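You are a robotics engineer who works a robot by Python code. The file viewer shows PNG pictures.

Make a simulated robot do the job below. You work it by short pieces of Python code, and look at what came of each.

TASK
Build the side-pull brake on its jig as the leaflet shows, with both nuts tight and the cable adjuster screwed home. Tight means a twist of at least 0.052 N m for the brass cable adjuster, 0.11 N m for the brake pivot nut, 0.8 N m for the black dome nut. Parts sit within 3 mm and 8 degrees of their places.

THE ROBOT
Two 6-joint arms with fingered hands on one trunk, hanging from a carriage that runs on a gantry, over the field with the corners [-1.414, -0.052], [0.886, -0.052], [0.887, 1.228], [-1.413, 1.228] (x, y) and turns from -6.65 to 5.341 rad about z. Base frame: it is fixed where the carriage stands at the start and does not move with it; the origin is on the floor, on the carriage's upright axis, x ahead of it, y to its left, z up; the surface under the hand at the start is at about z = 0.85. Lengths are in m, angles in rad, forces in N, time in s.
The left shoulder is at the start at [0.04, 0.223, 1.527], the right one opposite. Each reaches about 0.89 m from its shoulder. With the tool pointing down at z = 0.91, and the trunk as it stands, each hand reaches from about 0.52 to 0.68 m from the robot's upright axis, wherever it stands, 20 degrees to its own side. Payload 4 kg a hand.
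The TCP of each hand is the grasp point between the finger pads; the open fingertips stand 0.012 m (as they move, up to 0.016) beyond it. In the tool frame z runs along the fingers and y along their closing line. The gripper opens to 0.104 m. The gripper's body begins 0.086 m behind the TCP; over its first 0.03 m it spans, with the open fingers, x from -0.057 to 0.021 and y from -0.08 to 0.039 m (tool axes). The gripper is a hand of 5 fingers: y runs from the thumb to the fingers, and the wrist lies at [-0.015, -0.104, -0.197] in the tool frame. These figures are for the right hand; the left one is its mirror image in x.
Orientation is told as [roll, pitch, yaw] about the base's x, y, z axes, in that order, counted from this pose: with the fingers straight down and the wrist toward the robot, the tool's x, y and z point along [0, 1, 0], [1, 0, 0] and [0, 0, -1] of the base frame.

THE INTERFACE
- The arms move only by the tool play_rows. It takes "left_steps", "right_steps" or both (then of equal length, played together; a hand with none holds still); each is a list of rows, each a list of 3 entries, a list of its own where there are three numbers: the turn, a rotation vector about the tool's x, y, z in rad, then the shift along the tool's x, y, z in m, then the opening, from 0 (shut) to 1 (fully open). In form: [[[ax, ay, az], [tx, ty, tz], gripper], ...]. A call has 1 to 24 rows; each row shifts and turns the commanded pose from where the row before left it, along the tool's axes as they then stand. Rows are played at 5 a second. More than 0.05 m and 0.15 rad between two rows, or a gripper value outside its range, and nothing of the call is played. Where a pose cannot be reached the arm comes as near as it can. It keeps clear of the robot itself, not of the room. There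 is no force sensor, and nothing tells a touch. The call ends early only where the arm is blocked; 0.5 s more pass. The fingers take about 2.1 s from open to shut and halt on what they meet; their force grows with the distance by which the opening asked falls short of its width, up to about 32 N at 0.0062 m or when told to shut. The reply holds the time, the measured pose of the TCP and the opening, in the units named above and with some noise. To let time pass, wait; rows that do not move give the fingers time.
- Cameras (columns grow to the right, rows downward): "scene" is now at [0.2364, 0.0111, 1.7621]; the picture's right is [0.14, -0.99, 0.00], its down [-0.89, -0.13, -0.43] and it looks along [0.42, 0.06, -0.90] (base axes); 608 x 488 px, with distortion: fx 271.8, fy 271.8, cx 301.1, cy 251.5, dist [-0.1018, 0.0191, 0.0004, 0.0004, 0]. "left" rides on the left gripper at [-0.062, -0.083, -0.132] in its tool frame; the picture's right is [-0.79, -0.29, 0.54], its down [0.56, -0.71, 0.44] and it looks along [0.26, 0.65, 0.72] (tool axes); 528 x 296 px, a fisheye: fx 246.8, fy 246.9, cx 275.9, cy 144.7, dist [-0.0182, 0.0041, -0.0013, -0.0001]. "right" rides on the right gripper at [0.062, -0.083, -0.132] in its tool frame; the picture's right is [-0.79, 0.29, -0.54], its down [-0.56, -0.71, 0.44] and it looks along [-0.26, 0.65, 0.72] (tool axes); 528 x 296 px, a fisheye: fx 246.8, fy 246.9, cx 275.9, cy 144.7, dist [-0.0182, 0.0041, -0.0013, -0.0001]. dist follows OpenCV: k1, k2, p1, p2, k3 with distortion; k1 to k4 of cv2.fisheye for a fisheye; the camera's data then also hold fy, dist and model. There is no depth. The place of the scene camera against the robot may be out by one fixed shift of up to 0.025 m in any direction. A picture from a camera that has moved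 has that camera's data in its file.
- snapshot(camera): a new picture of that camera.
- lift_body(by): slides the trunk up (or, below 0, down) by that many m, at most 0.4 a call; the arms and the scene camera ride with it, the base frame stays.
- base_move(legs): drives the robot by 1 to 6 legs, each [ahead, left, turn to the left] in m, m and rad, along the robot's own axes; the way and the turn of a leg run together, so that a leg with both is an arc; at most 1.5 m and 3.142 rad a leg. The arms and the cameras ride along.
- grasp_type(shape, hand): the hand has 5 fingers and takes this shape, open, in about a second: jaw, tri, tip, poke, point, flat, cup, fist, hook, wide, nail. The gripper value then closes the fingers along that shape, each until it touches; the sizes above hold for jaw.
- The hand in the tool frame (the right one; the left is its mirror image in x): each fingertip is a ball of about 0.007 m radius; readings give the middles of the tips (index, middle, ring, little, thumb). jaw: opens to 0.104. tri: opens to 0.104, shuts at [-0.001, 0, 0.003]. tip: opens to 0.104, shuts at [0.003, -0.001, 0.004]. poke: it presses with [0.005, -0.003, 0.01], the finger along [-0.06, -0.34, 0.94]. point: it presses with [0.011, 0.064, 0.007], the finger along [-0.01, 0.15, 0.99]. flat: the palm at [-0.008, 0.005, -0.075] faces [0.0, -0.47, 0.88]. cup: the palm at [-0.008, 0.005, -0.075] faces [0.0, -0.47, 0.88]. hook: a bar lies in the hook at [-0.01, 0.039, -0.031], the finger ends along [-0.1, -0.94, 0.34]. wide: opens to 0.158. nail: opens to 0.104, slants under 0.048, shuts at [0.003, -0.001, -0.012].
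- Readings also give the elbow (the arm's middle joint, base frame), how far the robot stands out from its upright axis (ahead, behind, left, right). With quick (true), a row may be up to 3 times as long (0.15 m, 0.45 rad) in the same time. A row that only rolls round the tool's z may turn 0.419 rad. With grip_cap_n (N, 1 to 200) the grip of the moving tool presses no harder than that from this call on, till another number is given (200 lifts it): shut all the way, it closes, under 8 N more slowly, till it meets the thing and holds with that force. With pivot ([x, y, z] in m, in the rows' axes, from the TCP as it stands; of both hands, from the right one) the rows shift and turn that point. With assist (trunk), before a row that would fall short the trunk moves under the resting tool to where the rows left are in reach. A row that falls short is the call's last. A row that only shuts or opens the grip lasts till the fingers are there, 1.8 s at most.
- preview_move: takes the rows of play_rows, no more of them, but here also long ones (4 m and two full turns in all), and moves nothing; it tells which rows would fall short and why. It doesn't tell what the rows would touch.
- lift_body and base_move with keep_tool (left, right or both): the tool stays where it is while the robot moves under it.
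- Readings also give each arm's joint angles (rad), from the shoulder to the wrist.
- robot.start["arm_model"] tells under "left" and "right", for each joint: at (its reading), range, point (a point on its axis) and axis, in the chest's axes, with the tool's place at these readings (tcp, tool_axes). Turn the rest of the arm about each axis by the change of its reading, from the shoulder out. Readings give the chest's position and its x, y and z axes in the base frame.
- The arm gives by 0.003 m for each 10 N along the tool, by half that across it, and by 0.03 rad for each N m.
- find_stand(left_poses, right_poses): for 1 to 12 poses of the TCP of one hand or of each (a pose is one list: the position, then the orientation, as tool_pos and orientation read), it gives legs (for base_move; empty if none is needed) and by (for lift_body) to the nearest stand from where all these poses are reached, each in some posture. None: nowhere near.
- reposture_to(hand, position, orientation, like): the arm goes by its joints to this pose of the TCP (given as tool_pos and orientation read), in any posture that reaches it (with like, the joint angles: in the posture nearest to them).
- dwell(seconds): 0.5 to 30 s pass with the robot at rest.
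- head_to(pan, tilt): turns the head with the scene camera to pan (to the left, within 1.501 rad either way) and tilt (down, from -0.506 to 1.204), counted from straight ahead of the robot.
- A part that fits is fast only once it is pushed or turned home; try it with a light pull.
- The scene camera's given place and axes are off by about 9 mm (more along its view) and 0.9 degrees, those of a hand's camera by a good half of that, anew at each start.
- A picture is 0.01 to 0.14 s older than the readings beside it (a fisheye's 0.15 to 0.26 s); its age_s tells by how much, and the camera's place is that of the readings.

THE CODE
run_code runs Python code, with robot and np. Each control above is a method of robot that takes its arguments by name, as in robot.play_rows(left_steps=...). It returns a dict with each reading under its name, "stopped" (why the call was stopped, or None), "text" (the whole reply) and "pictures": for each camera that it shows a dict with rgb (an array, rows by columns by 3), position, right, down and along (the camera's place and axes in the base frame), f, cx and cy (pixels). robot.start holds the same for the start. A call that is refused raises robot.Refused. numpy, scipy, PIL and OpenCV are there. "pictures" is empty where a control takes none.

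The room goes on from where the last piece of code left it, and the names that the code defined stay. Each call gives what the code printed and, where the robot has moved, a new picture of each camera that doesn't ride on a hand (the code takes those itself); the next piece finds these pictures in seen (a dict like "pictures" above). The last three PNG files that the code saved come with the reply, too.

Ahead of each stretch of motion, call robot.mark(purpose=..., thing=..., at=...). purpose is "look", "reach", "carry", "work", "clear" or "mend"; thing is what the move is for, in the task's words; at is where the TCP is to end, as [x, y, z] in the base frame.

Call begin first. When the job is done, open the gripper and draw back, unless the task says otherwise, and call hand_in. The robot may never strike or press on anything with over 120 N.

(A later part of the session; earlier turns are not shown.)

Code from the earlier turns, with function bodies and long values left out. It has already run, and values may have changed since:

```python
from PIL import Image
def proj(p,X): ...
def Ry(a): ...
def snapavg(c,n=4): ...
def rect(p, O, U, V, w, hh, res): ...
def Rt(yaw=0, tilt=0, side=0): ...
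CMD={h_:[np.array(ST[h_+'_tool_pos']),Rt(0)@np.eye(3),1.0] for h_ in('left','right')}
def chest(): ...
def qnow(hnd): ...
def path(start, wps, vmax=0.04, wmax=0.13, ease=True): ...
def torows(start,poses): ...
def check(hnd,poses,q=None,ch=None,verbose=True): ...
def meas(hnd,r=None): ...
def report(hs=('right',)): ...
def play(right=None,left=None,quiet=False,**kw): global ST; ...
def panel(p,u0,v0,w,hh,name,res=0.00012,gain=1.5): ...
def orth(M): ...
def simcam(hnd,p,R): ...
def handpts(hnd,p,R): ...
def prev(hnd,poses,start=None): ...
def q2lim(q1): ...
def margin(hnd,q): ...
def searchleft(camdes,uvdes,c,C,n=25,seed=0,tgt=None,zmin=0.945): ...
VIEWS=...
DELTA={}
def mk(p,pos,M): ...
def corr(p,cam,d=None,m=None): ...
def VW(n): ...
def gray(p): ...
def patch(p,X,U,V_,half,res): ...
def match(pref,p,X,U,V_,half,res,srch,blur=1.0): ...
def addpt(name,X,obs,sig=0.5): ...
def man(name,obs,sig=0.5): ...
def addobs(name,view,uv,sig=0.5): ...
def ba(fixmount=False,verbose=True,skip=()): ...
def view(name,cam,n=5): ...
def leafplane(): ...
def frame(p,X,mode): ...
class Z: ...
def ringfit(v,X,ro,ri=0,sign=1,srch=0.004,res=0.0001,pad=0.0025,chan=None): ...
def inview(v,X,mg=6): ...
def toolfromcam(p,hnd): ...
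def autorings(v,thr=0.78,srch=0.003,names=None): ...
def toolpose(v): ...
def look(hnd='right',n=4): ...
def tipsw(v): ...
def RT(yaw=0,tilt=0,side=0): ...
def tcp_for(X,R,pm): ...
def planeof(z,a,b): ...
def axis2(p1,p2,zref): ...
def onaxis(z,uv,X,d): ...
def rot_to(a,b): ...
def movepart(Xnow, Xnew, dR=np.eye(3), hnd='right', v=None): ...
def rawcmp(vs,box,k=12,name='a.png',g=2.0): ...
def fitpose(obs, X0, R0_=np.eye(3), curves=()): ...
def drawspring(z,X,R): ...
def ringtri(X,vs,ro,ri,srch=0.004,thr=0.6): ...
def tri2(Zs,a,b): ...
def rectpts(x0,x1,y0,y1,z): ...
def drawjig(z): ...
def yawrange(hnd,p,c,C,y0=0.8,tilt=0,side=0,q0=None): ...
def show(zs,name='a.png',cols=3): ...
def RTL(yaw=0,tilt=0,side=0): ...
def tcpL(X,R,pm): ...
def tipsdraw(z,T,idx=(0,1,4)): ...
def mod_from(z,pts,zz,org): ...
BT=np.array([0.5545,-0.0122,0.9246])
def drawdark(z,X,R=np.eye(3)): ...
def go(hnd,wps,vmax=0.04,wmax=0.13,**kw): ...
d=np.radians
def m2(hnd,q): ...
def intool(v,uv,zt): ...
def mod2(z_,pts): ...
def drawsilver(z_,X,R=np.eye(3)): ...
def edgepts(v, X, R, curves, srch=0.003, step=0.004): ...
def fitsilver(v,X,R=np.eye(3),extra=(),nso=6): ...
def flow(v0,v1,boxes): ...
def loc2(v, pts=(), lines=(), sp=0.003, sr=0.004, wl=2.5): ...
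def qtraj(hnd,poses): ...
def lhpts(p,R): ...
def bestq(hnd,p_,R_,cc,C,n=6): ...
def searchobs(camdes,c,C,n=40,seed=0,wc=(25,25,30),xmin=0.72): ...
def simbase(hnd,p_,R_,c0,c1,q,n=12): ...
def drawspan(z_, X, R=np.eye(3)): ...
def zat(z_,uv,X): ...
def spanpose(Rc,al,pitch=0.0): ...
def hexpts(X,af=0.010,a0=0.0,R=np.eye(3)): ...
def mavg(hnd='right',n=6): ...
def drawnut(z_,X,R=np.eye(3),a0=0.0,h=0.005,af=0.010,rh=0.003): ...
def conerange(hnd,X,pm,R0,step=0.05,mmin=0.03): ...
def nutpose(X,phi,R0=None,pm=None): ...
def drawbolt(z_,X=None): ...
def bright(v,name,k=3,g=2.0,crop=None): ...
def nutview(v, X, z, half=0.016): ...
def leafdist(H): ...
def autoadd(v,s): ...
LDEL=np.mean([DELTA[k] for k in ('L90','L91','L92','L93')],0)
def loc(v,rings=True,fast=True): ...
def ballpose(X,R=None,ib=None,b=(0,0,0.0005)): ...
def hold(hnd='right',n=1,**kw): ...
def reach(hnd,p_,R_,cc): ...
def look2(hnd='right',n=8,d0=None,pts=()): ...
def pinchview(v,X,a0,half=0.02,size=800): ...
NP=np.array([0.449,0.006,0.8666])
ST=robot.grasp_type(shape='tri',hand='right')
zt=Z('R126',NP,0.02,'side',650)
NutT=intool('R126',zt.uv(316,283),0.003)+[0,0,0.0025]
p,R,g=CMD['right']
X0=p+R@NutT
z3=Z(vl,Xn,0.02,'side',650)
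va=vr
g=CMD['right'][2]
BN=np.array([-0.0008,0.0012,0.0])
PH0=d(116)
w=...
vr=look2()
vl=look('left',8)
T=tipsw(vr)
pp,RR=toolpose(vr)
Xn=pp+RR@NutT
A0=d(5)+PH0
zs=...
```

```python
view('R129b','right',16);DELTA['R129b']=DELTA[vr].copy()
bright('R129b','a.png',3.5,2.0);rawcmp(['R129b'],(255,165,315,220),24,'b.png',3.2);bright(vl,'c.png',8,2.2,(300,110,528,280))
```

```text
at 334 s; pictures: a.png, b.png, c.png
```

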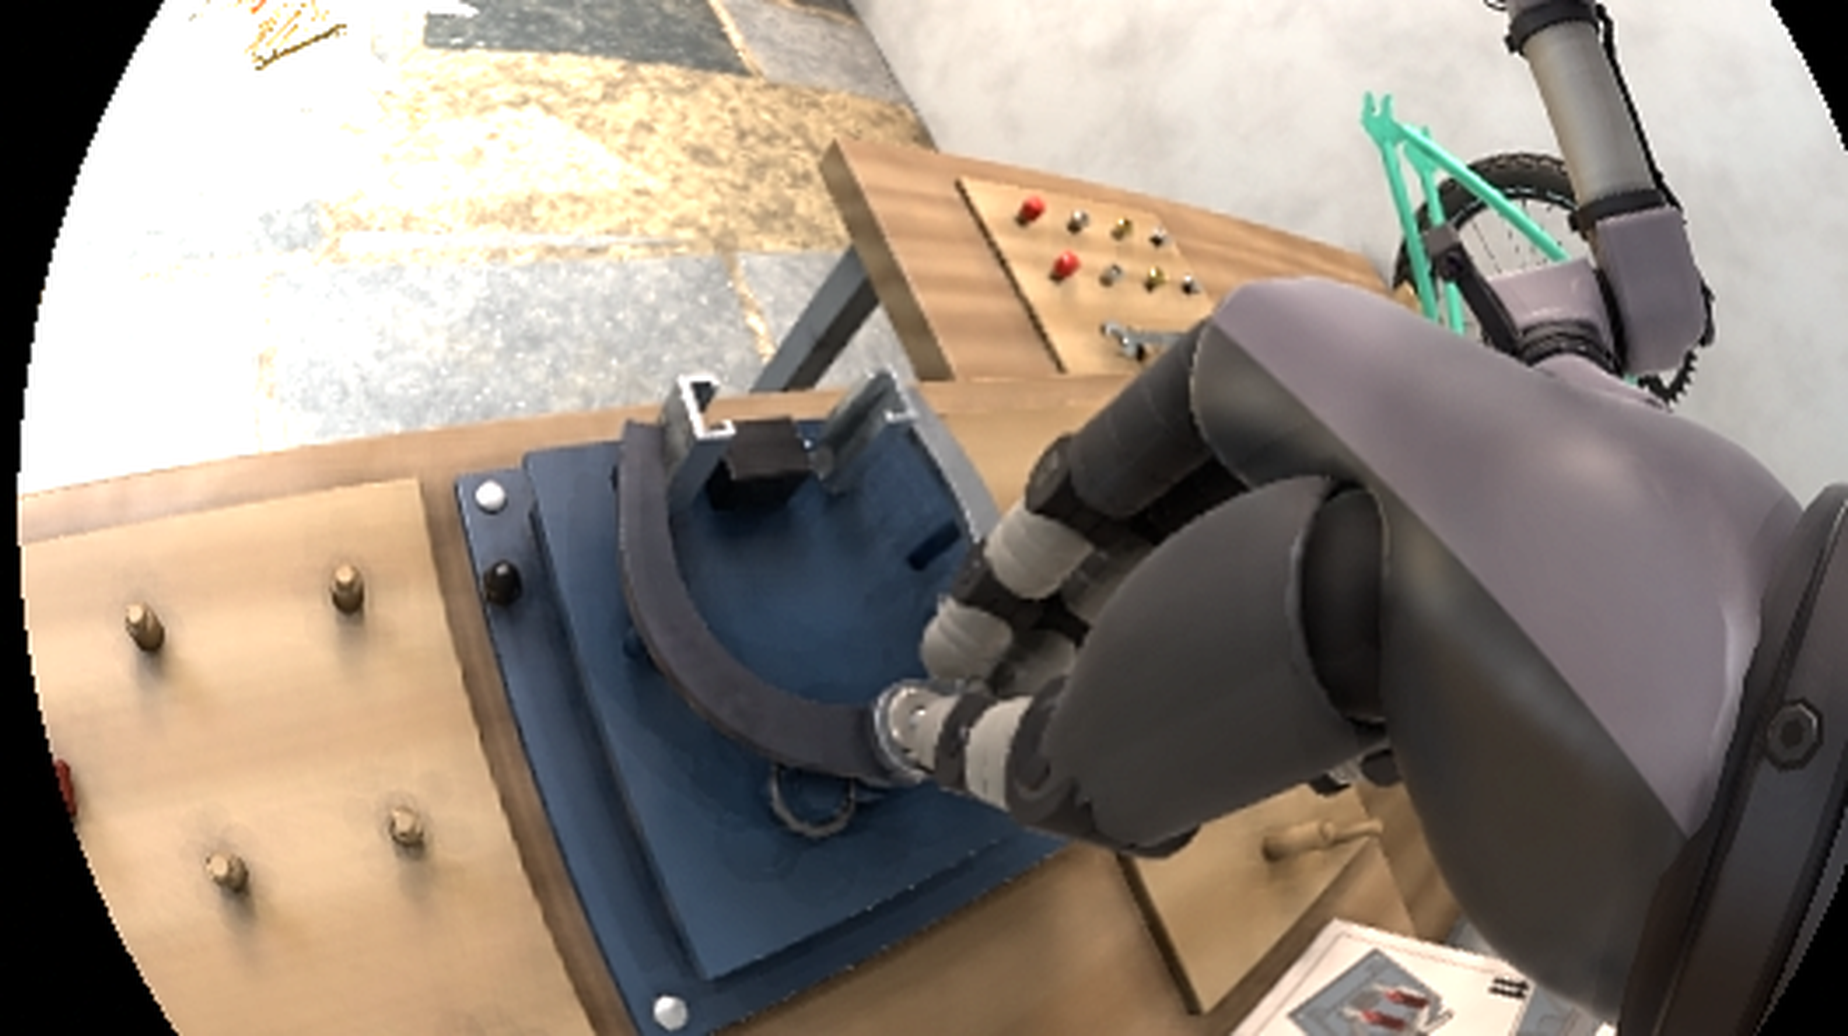

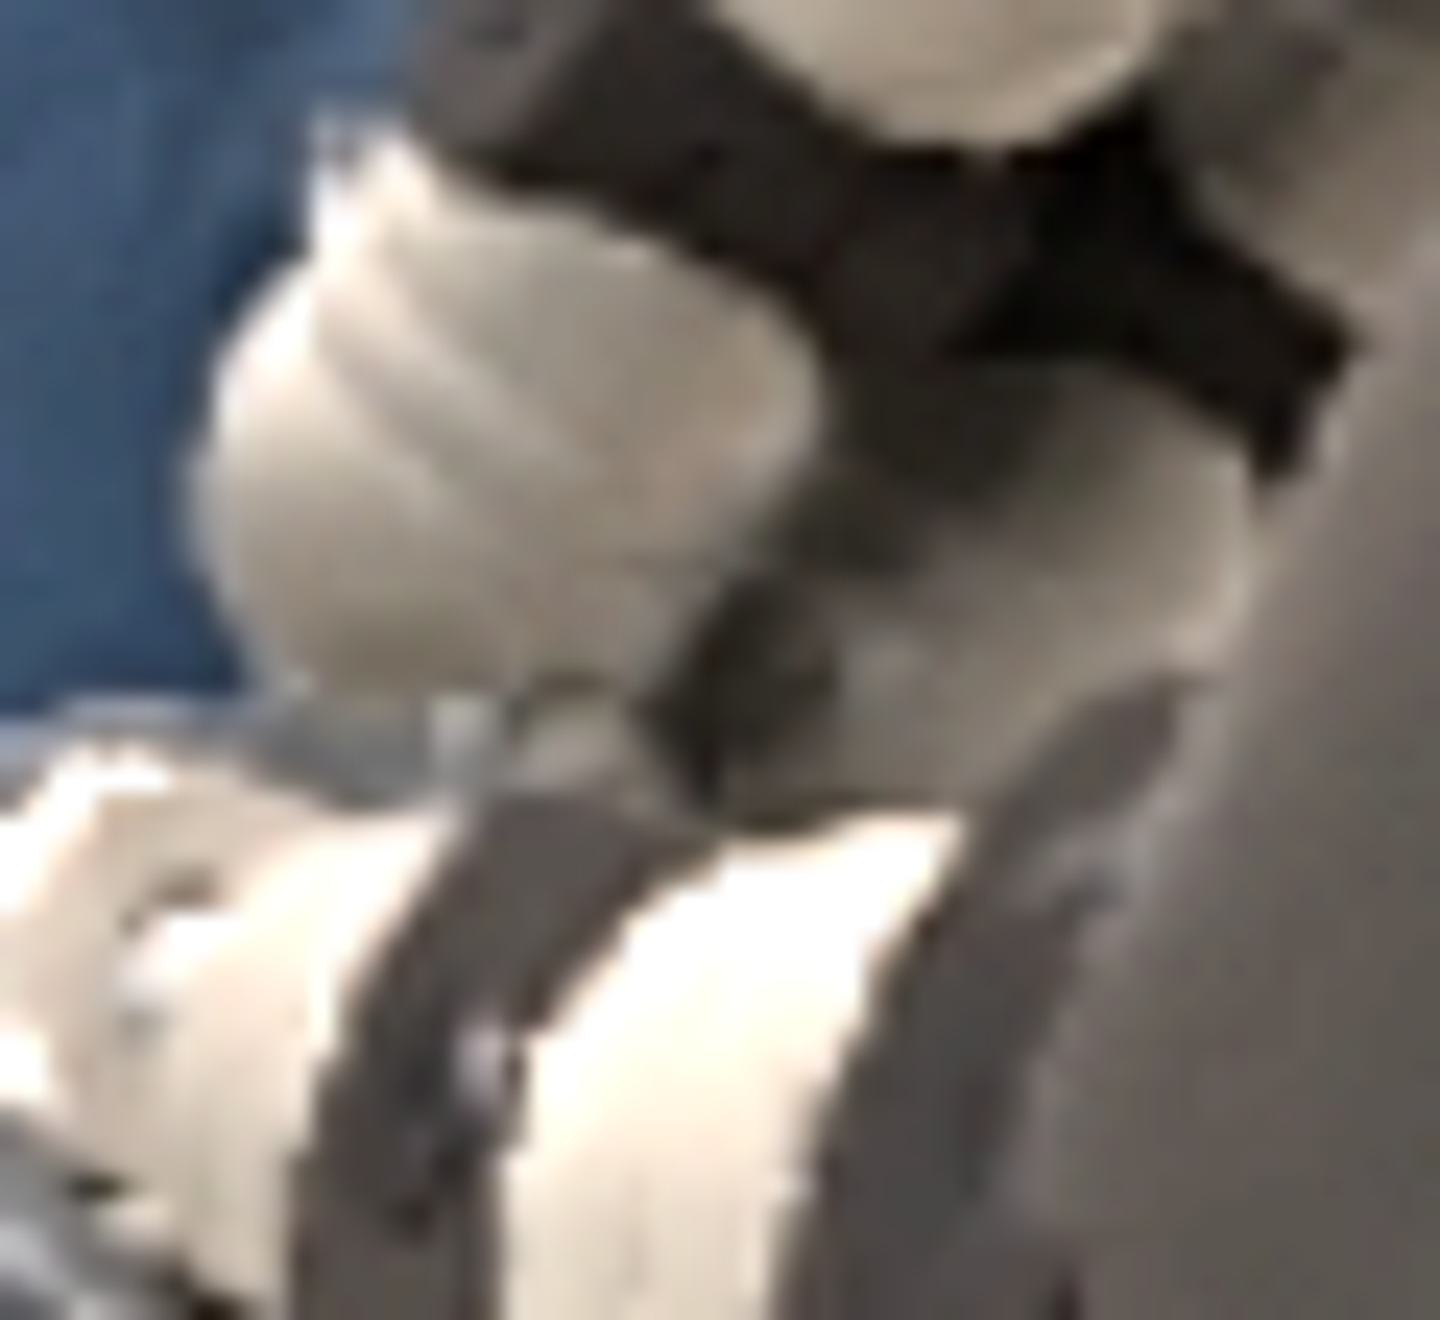

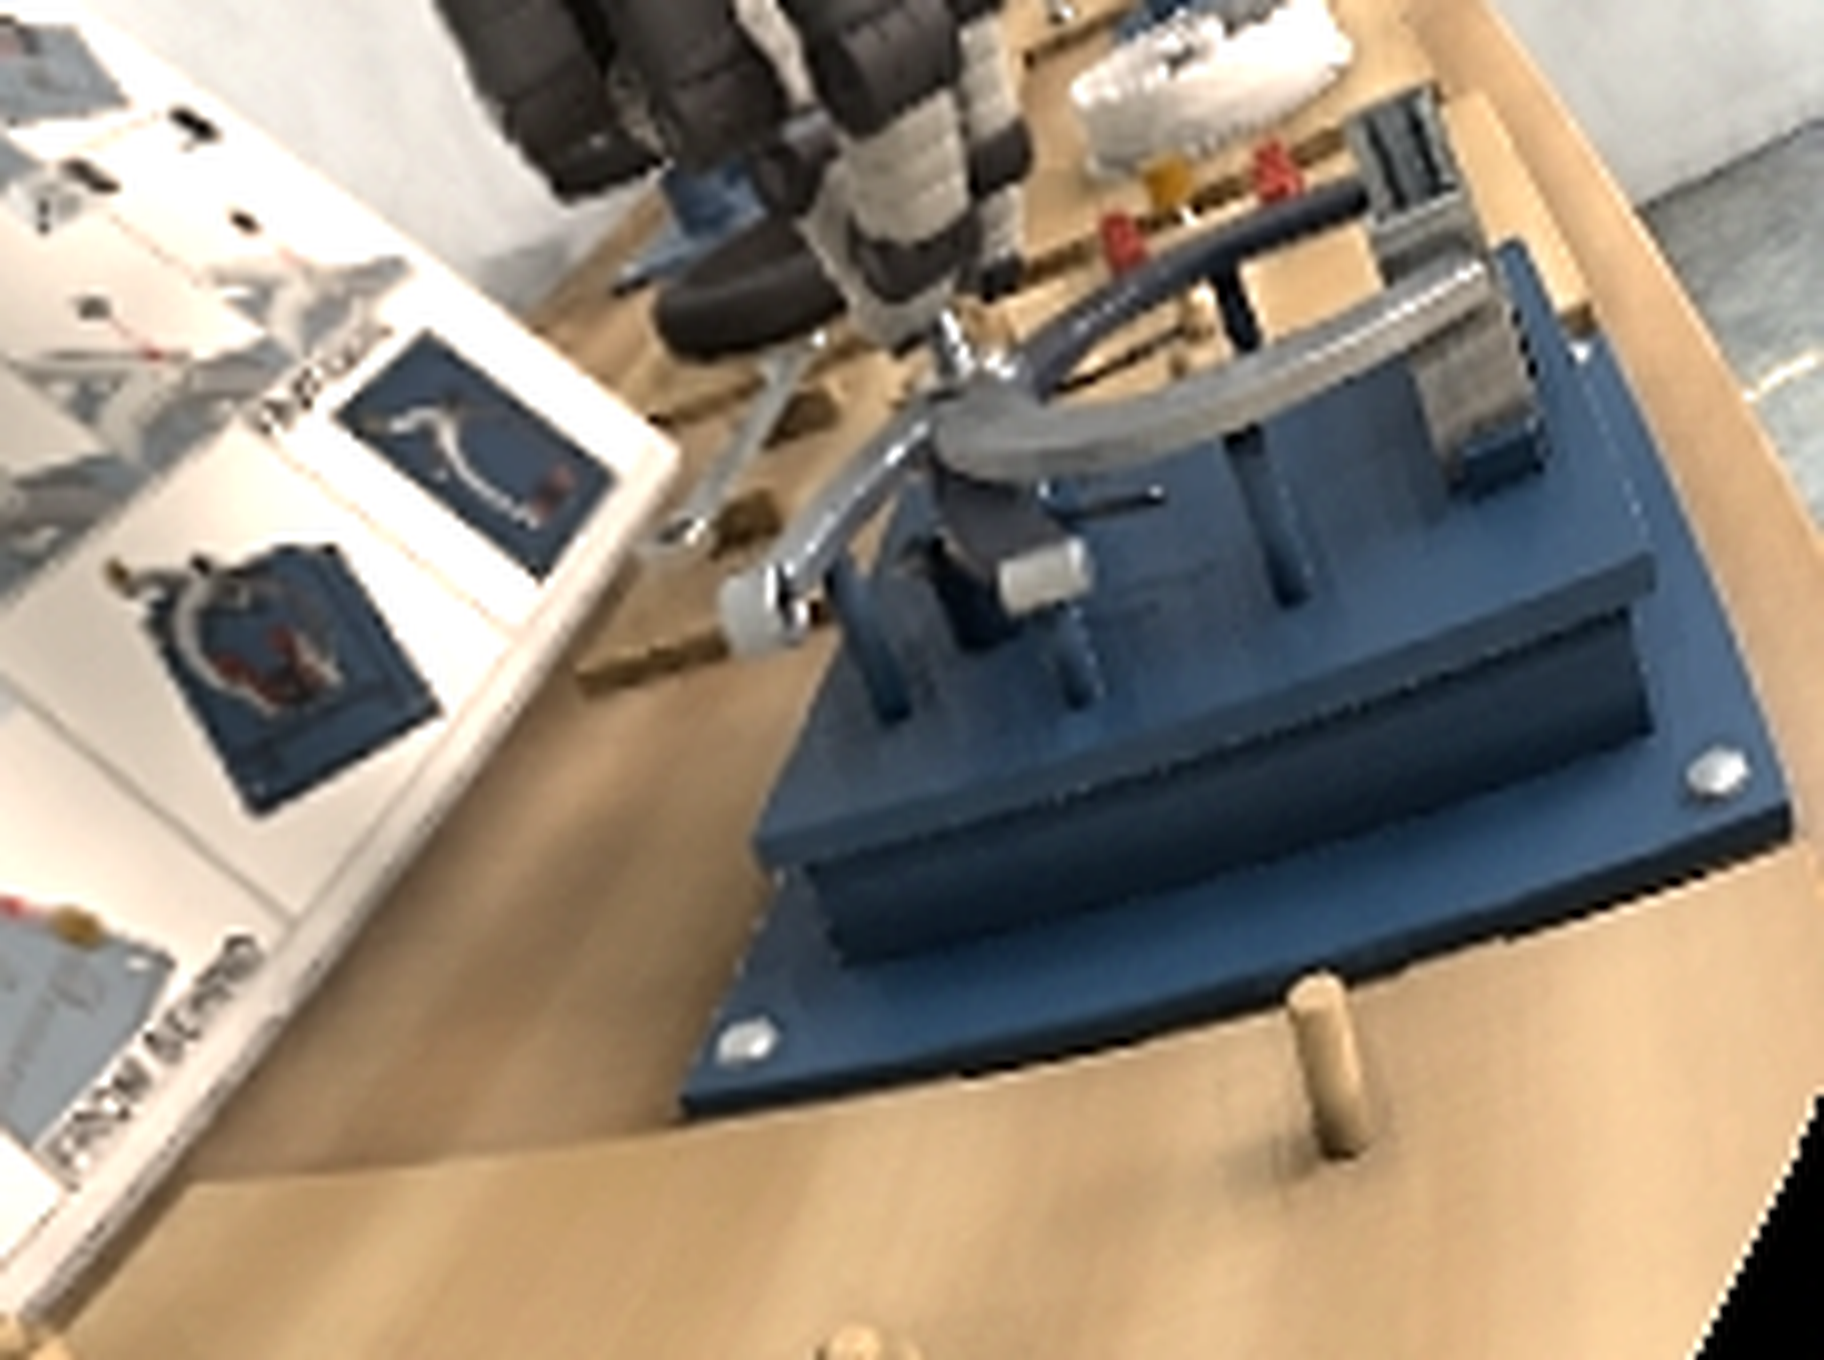

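```python
va=vr;p,R,g=CMD['right'];X0=p+R@NutT+BN
robot.mark(purpose='look',thing='brake pivot nut',at=[0.555,-0.012,0.936])
ps=[nutpose(X0+[0,0,0.001],a)+(g,) for a in np.linspace(PH0,d(-4),18)[1:]]
check('right',ps);play(right=ps+[ps[-1]]*2)
vr=look2();vl=look('left',12);T=tipsw(vr);print(T[[0,1,4]],ST['right_fingertips'])
rawcmp([va,vr],(258,175,303,220),20,'b.png',2.5)
pp,RR=toolpose(vr);Xn=pp+RR@NutT;print(Xn);A0=d(1)
zs=[Z(vr,BT+[0,0,0.003],0.016,'side',800),Z(vl,BT+[0,0,0.003],0.016,'side',800),drawbolt(drawnut(Z(vr,BT+[0,0,0.003],0.016,'side',800),Xn,a0=A0)),tipsdraw(drawbolt(drawnut(Z(vl,BT+[0,0,0.003],0.016,'side',800),Xn,a0=A0)),T)]
show(zs,cols=2)
```

```text
check right n 17 err 0.0000 margin 0.10 jump 0.15 q [-0.44 -0.02  1.84  0.19 -0.73 -0.32]
NOTE ["right joints allow a turn about the tool's z of: [0.524, -2.269]"]
right t 338.3 cmd [ 0.5574 -0.013   0.9371] meas-cmd mm [3.1 1.1 0.5] rot mrad [-4. -7. -0.] w 0.0052 chest z 1.5494 stopped None
R130 ['scr_bl', 'scr_fl'] delta [ 0.2  0.1 -0.4 -0.1 -0.5 -1.2] tool-cmd [ 2.8 -0.5  0.1] [-4.3 -5.5  0.4]
[[ 0.5678 -0.0212  0.9341]
 [ 0.5524 -0.0246  0.9335]
 [ 0.5583 -0.0049  0.9332]] [[0.0058, 0.009, 0.0036], [-0.01, 0.009, 0.0042], [-0.026, -0.0063, -0.0572], [-0.0434, -0.0097, -0.0634], [-0.0001, -0.009, 0.0036]]
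[ 0.5581 -0.014   0.9317]
at 338 s; pictures: scene, b.png, a.png
```

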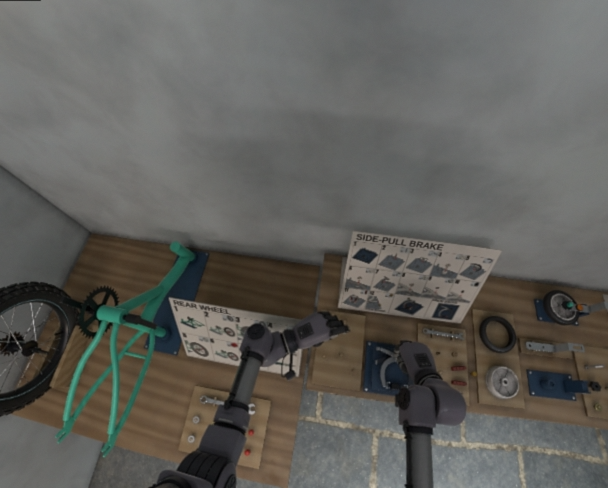

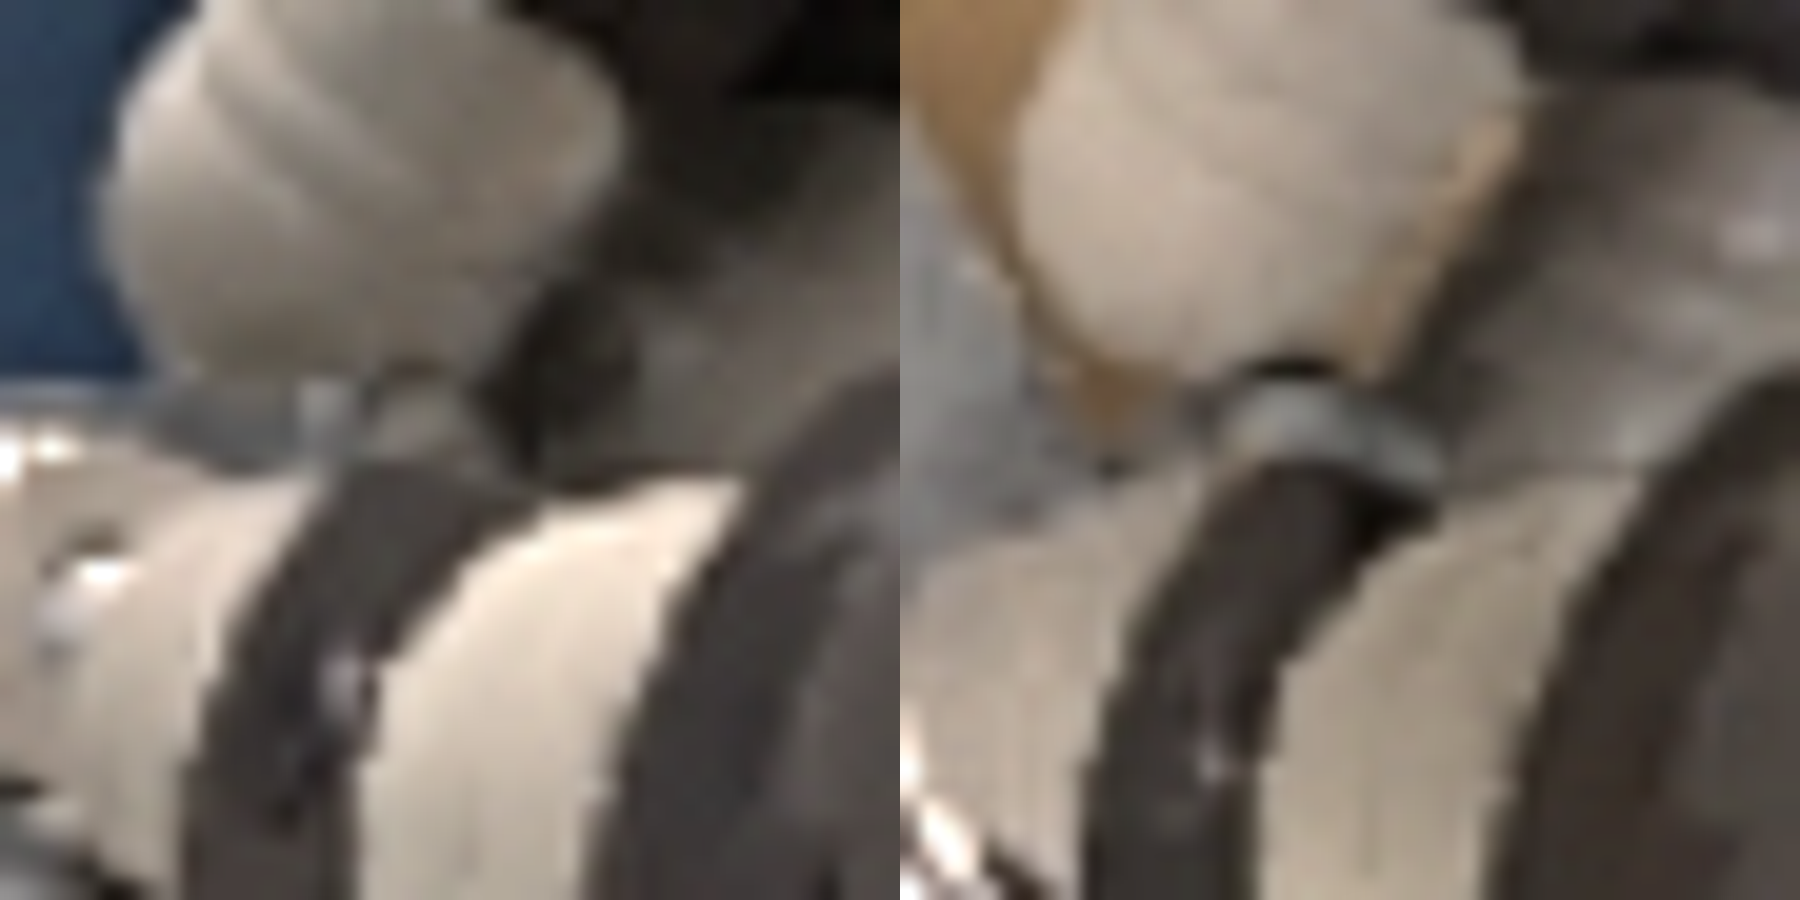

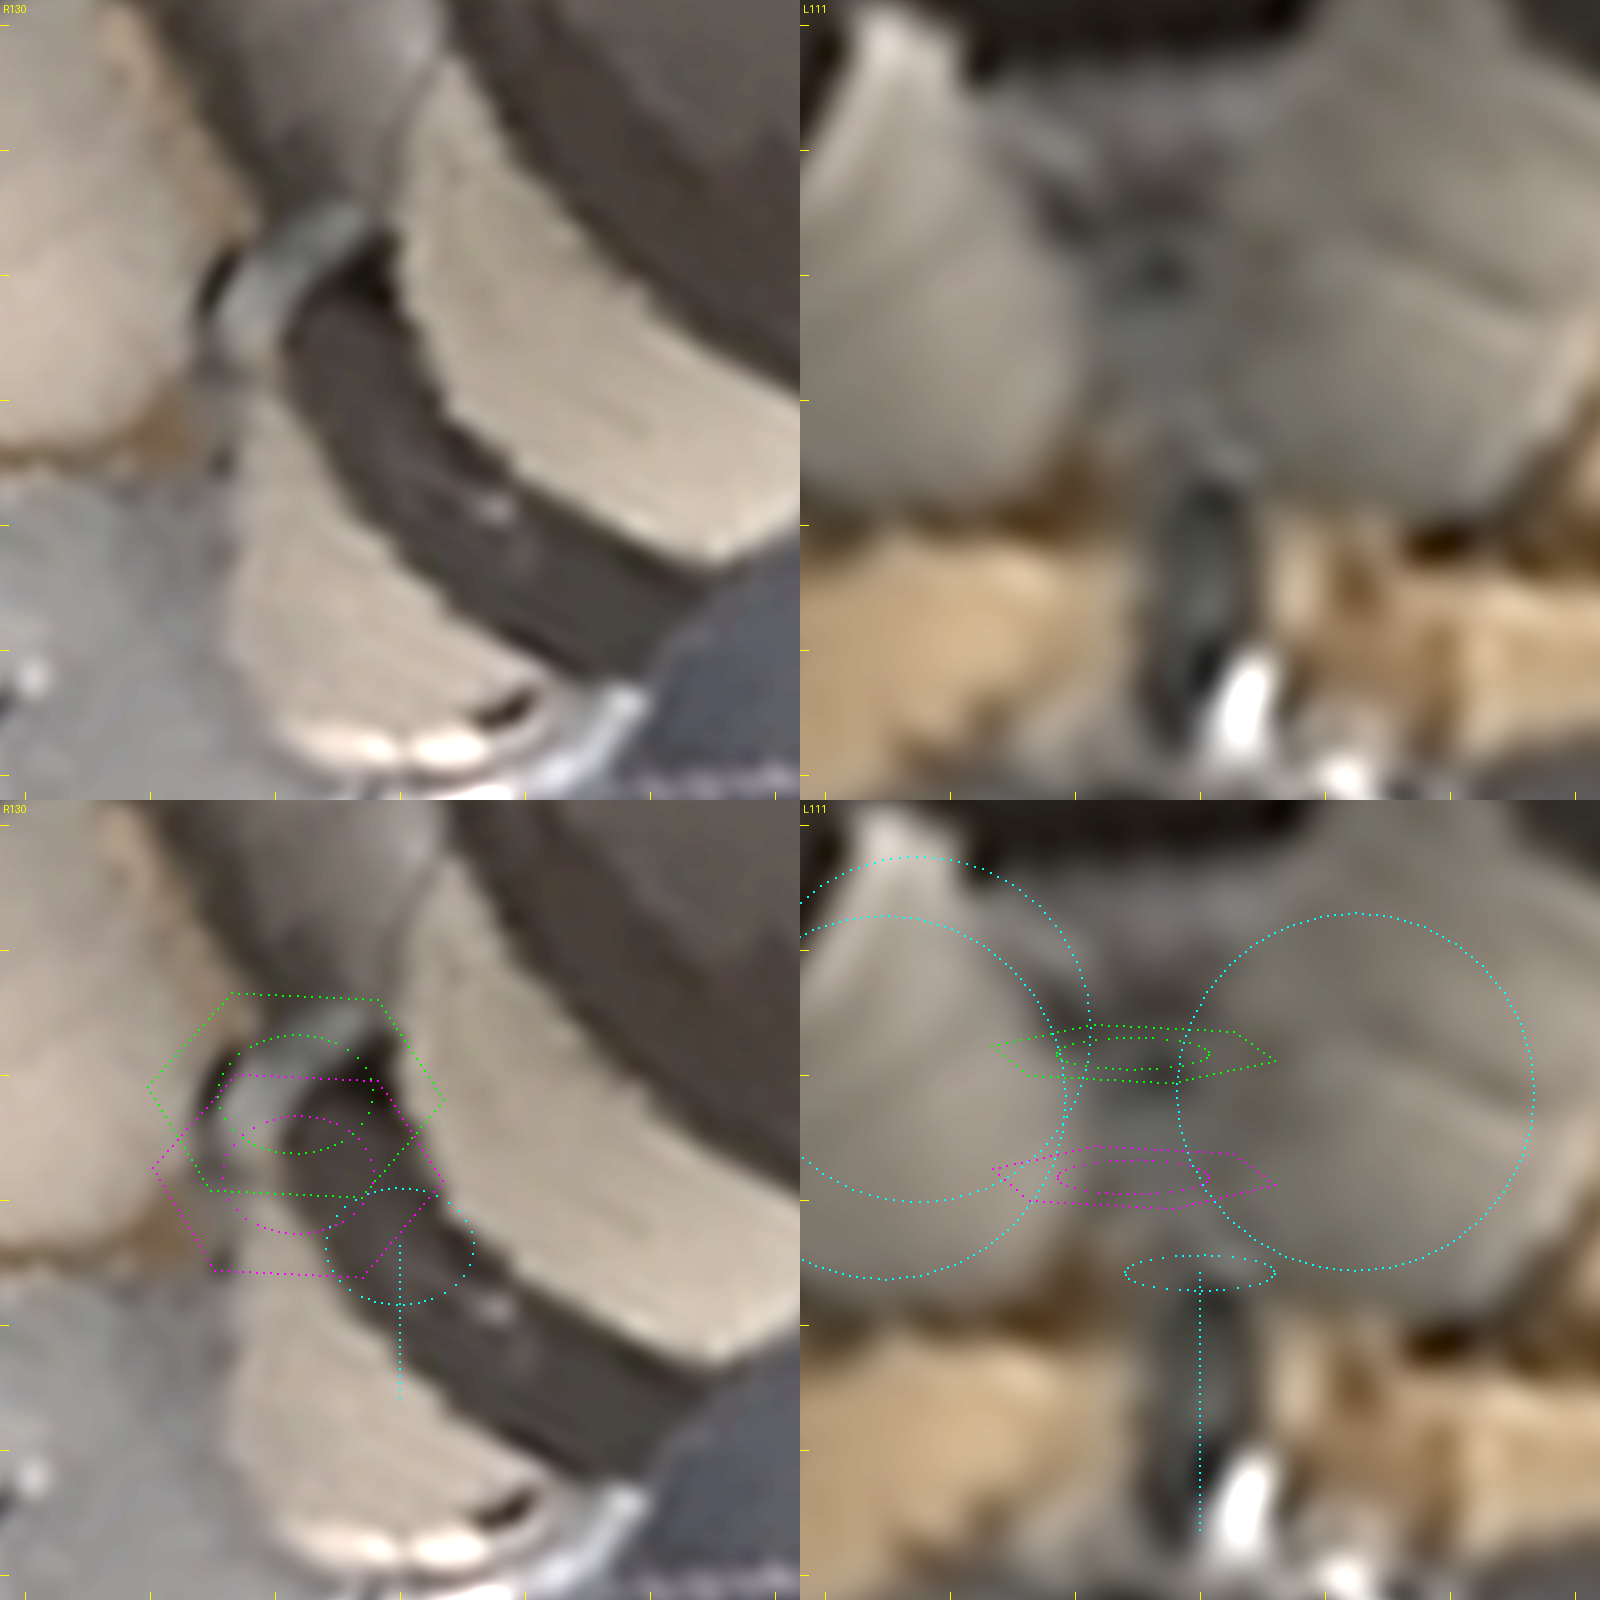

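```python
view('L111b','left',24);DELTA['L111b']=LDEL.copy();view('R130b','right',16);DELTA['R130b']=DELTA['R130'].copy()
def enh(z_,lo=2,hi=98,box=None):
    a=np.array(z_.im).astype(float);s=z_.size;b=a[s//4:3*s//4,s//4:3*s//4] if box is None else a[box[1]:box[3],box[0]:box[2]]
    l,h_=np.percentile(b,lo),np.percentile(b,hi);z_.im=Image.fromarray(np.clip((a-l)/(h_-l)*255,0,255).astype(np.uint8));return z_
z1=enh(Z('L111b',Xn,0.012,'side',900),1,97,(300,250,650,650));z2=enh(Z('R130b',Xn,0.012,'side',900),1,90)
show([z1,z2],cols=2)
uv=proj(VW(vl),Xn);print(uv)
a=VIEWS['L111b'][1]['rgb'][int(uv[1])-14:int(uv[1])+14,int(uv[0])-14:int(uv[0])+14].astype(float)
Image.fromarray(np.clip((a-25)*4.5,0,255).astype(np.uint8)).resize((980,980),Image.NEAREST).save('b.png')
```

```text
[411.7968 143.8787]
at 338 s; pictures: a.png, b.png
```

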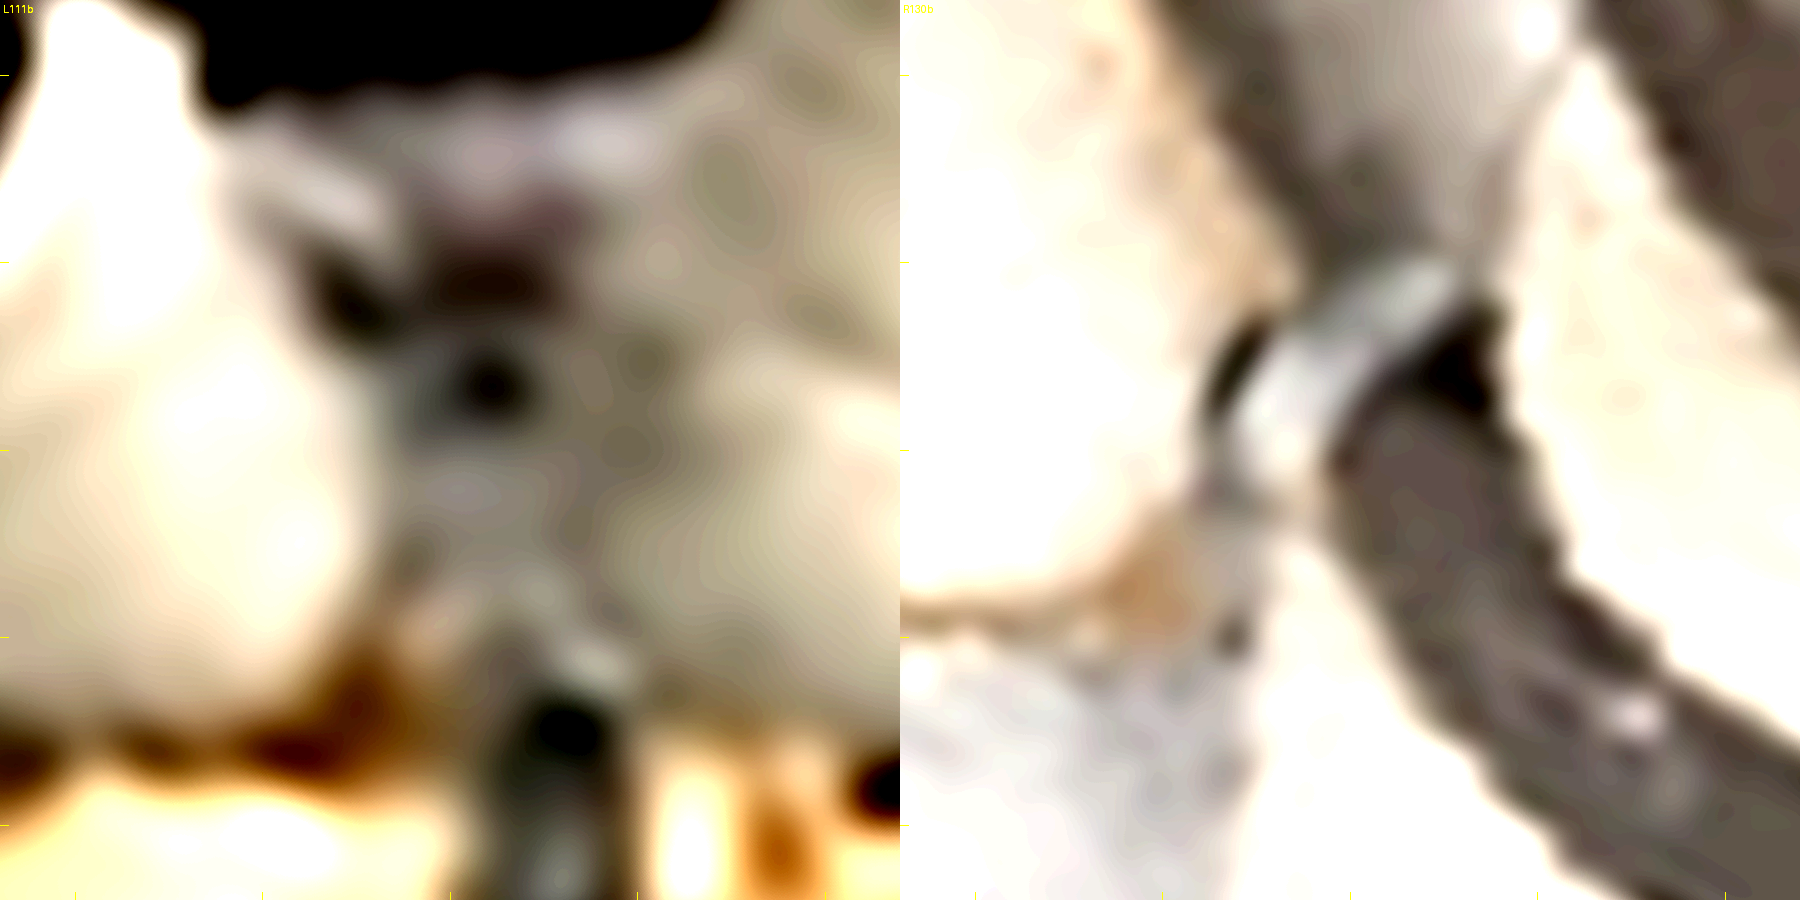

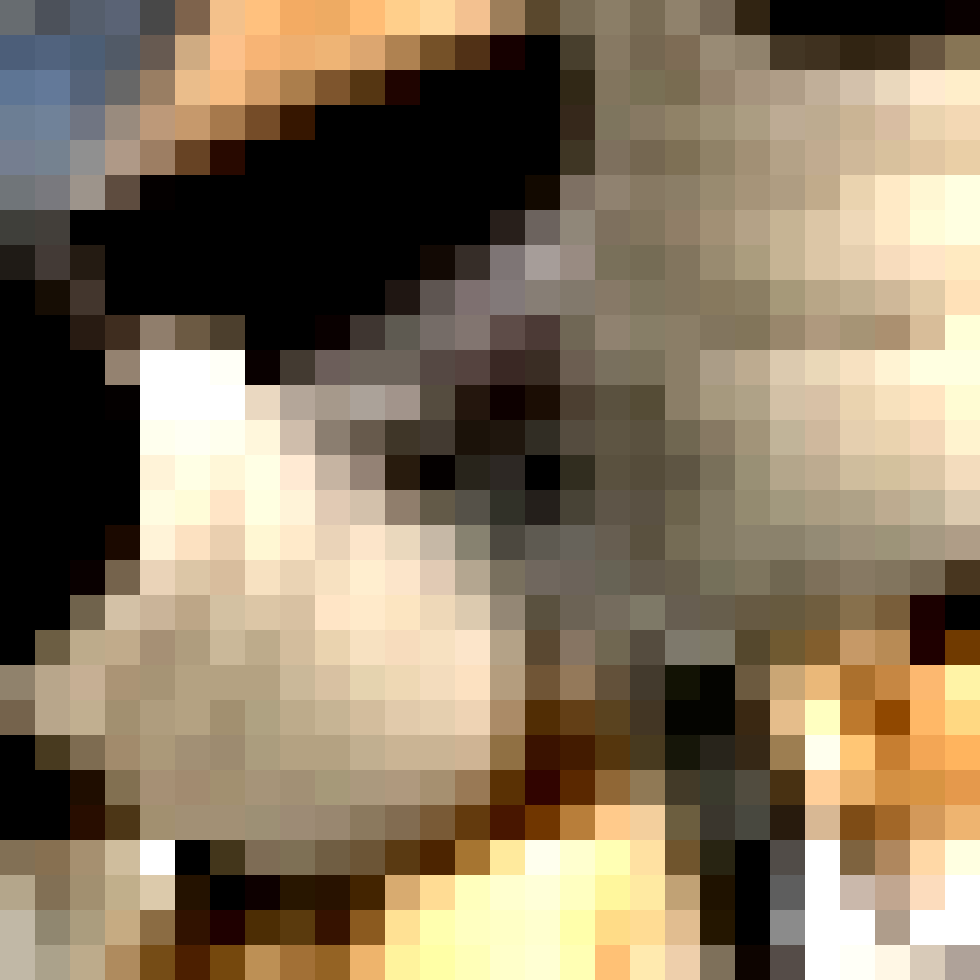

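```python
va=vr;p,R,g=CMD['right'];pp,RR=toolpose(va)
AIM=np.array([-0.0023,0.0007,0.0055]);Xa=pp+RR@AIM;dl=BT-Xa;print(dl)
robot.mark(purpose='carry',thing='brake pivot nut',at=(p+[dl[0],dl[1],-0.006]).round(4).tolist())
go('right',[(p+[dl[0],dl[1],0],R,g,0.002),(None,None,None),(None,None,None)])
def both(d0=None,X=None,half=0.016,a0=0,pm=None):
    global vr,vl,Xn,T
    vr=look2(d0=d0);vl=look('left',12);T=tipsw(vr);pp,RR=toolpose(vr);Xn=pp+RR@(NutT if pm is None else pm);print('nut by hand',Xn,'tips',[np.round(t,4).tolist() for t in np.array(ST['right_fingertips'])[[0,1,4]]])
    X=BT+[0,0,0.003] if X is None else X
    zs=[Z(vr,X,half,'side',800),Z(vl,X,half,'side',800),drawbolt(drawnut(Z(vr,X,half,'side',800),Xn,a0=a0)),tipsdraw(drawbolt(drawnut(Z(vl,X,half,'side',800),Xn,a0=a0)),T)]
    show(zs,cols=2);return zs
zs=both(va,pm=AIM)
rawcmp([va,vr],(258,175,303,220),20,'b.png',2.5)
```

```text
[-0.0037  0.0027 -0.0072]
NOTE ["right joints allow a turn about the tool's z of: [0.524, -2.269]"]
right t 339.4 cmd [ 0.5537 -0.0102  0.9371] meas-cmd mm [ 3.6 -1.2 -0.1] rot mrad [-5. -5.  1.] w 0.0052 chest z 1.5494 stopped None
R131 ['scr_bl', 'scr_fl'] delta [-0.1  0.4 -0.7 -0.7 -1.  -1.1] tool-cmd [ 2.8 -1.3 -1.2] [-4.2 -6.8  0.7]
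nut by hand [ 0.5545 -0.0129  0.9304] tips [[0.0058, 0.009, 0.0036], [-0.01, 0.009, 0.0042], [-0.0001, -0.009, 0.0036]]
at 339 s; pictures: scene, a.png, b.png
```

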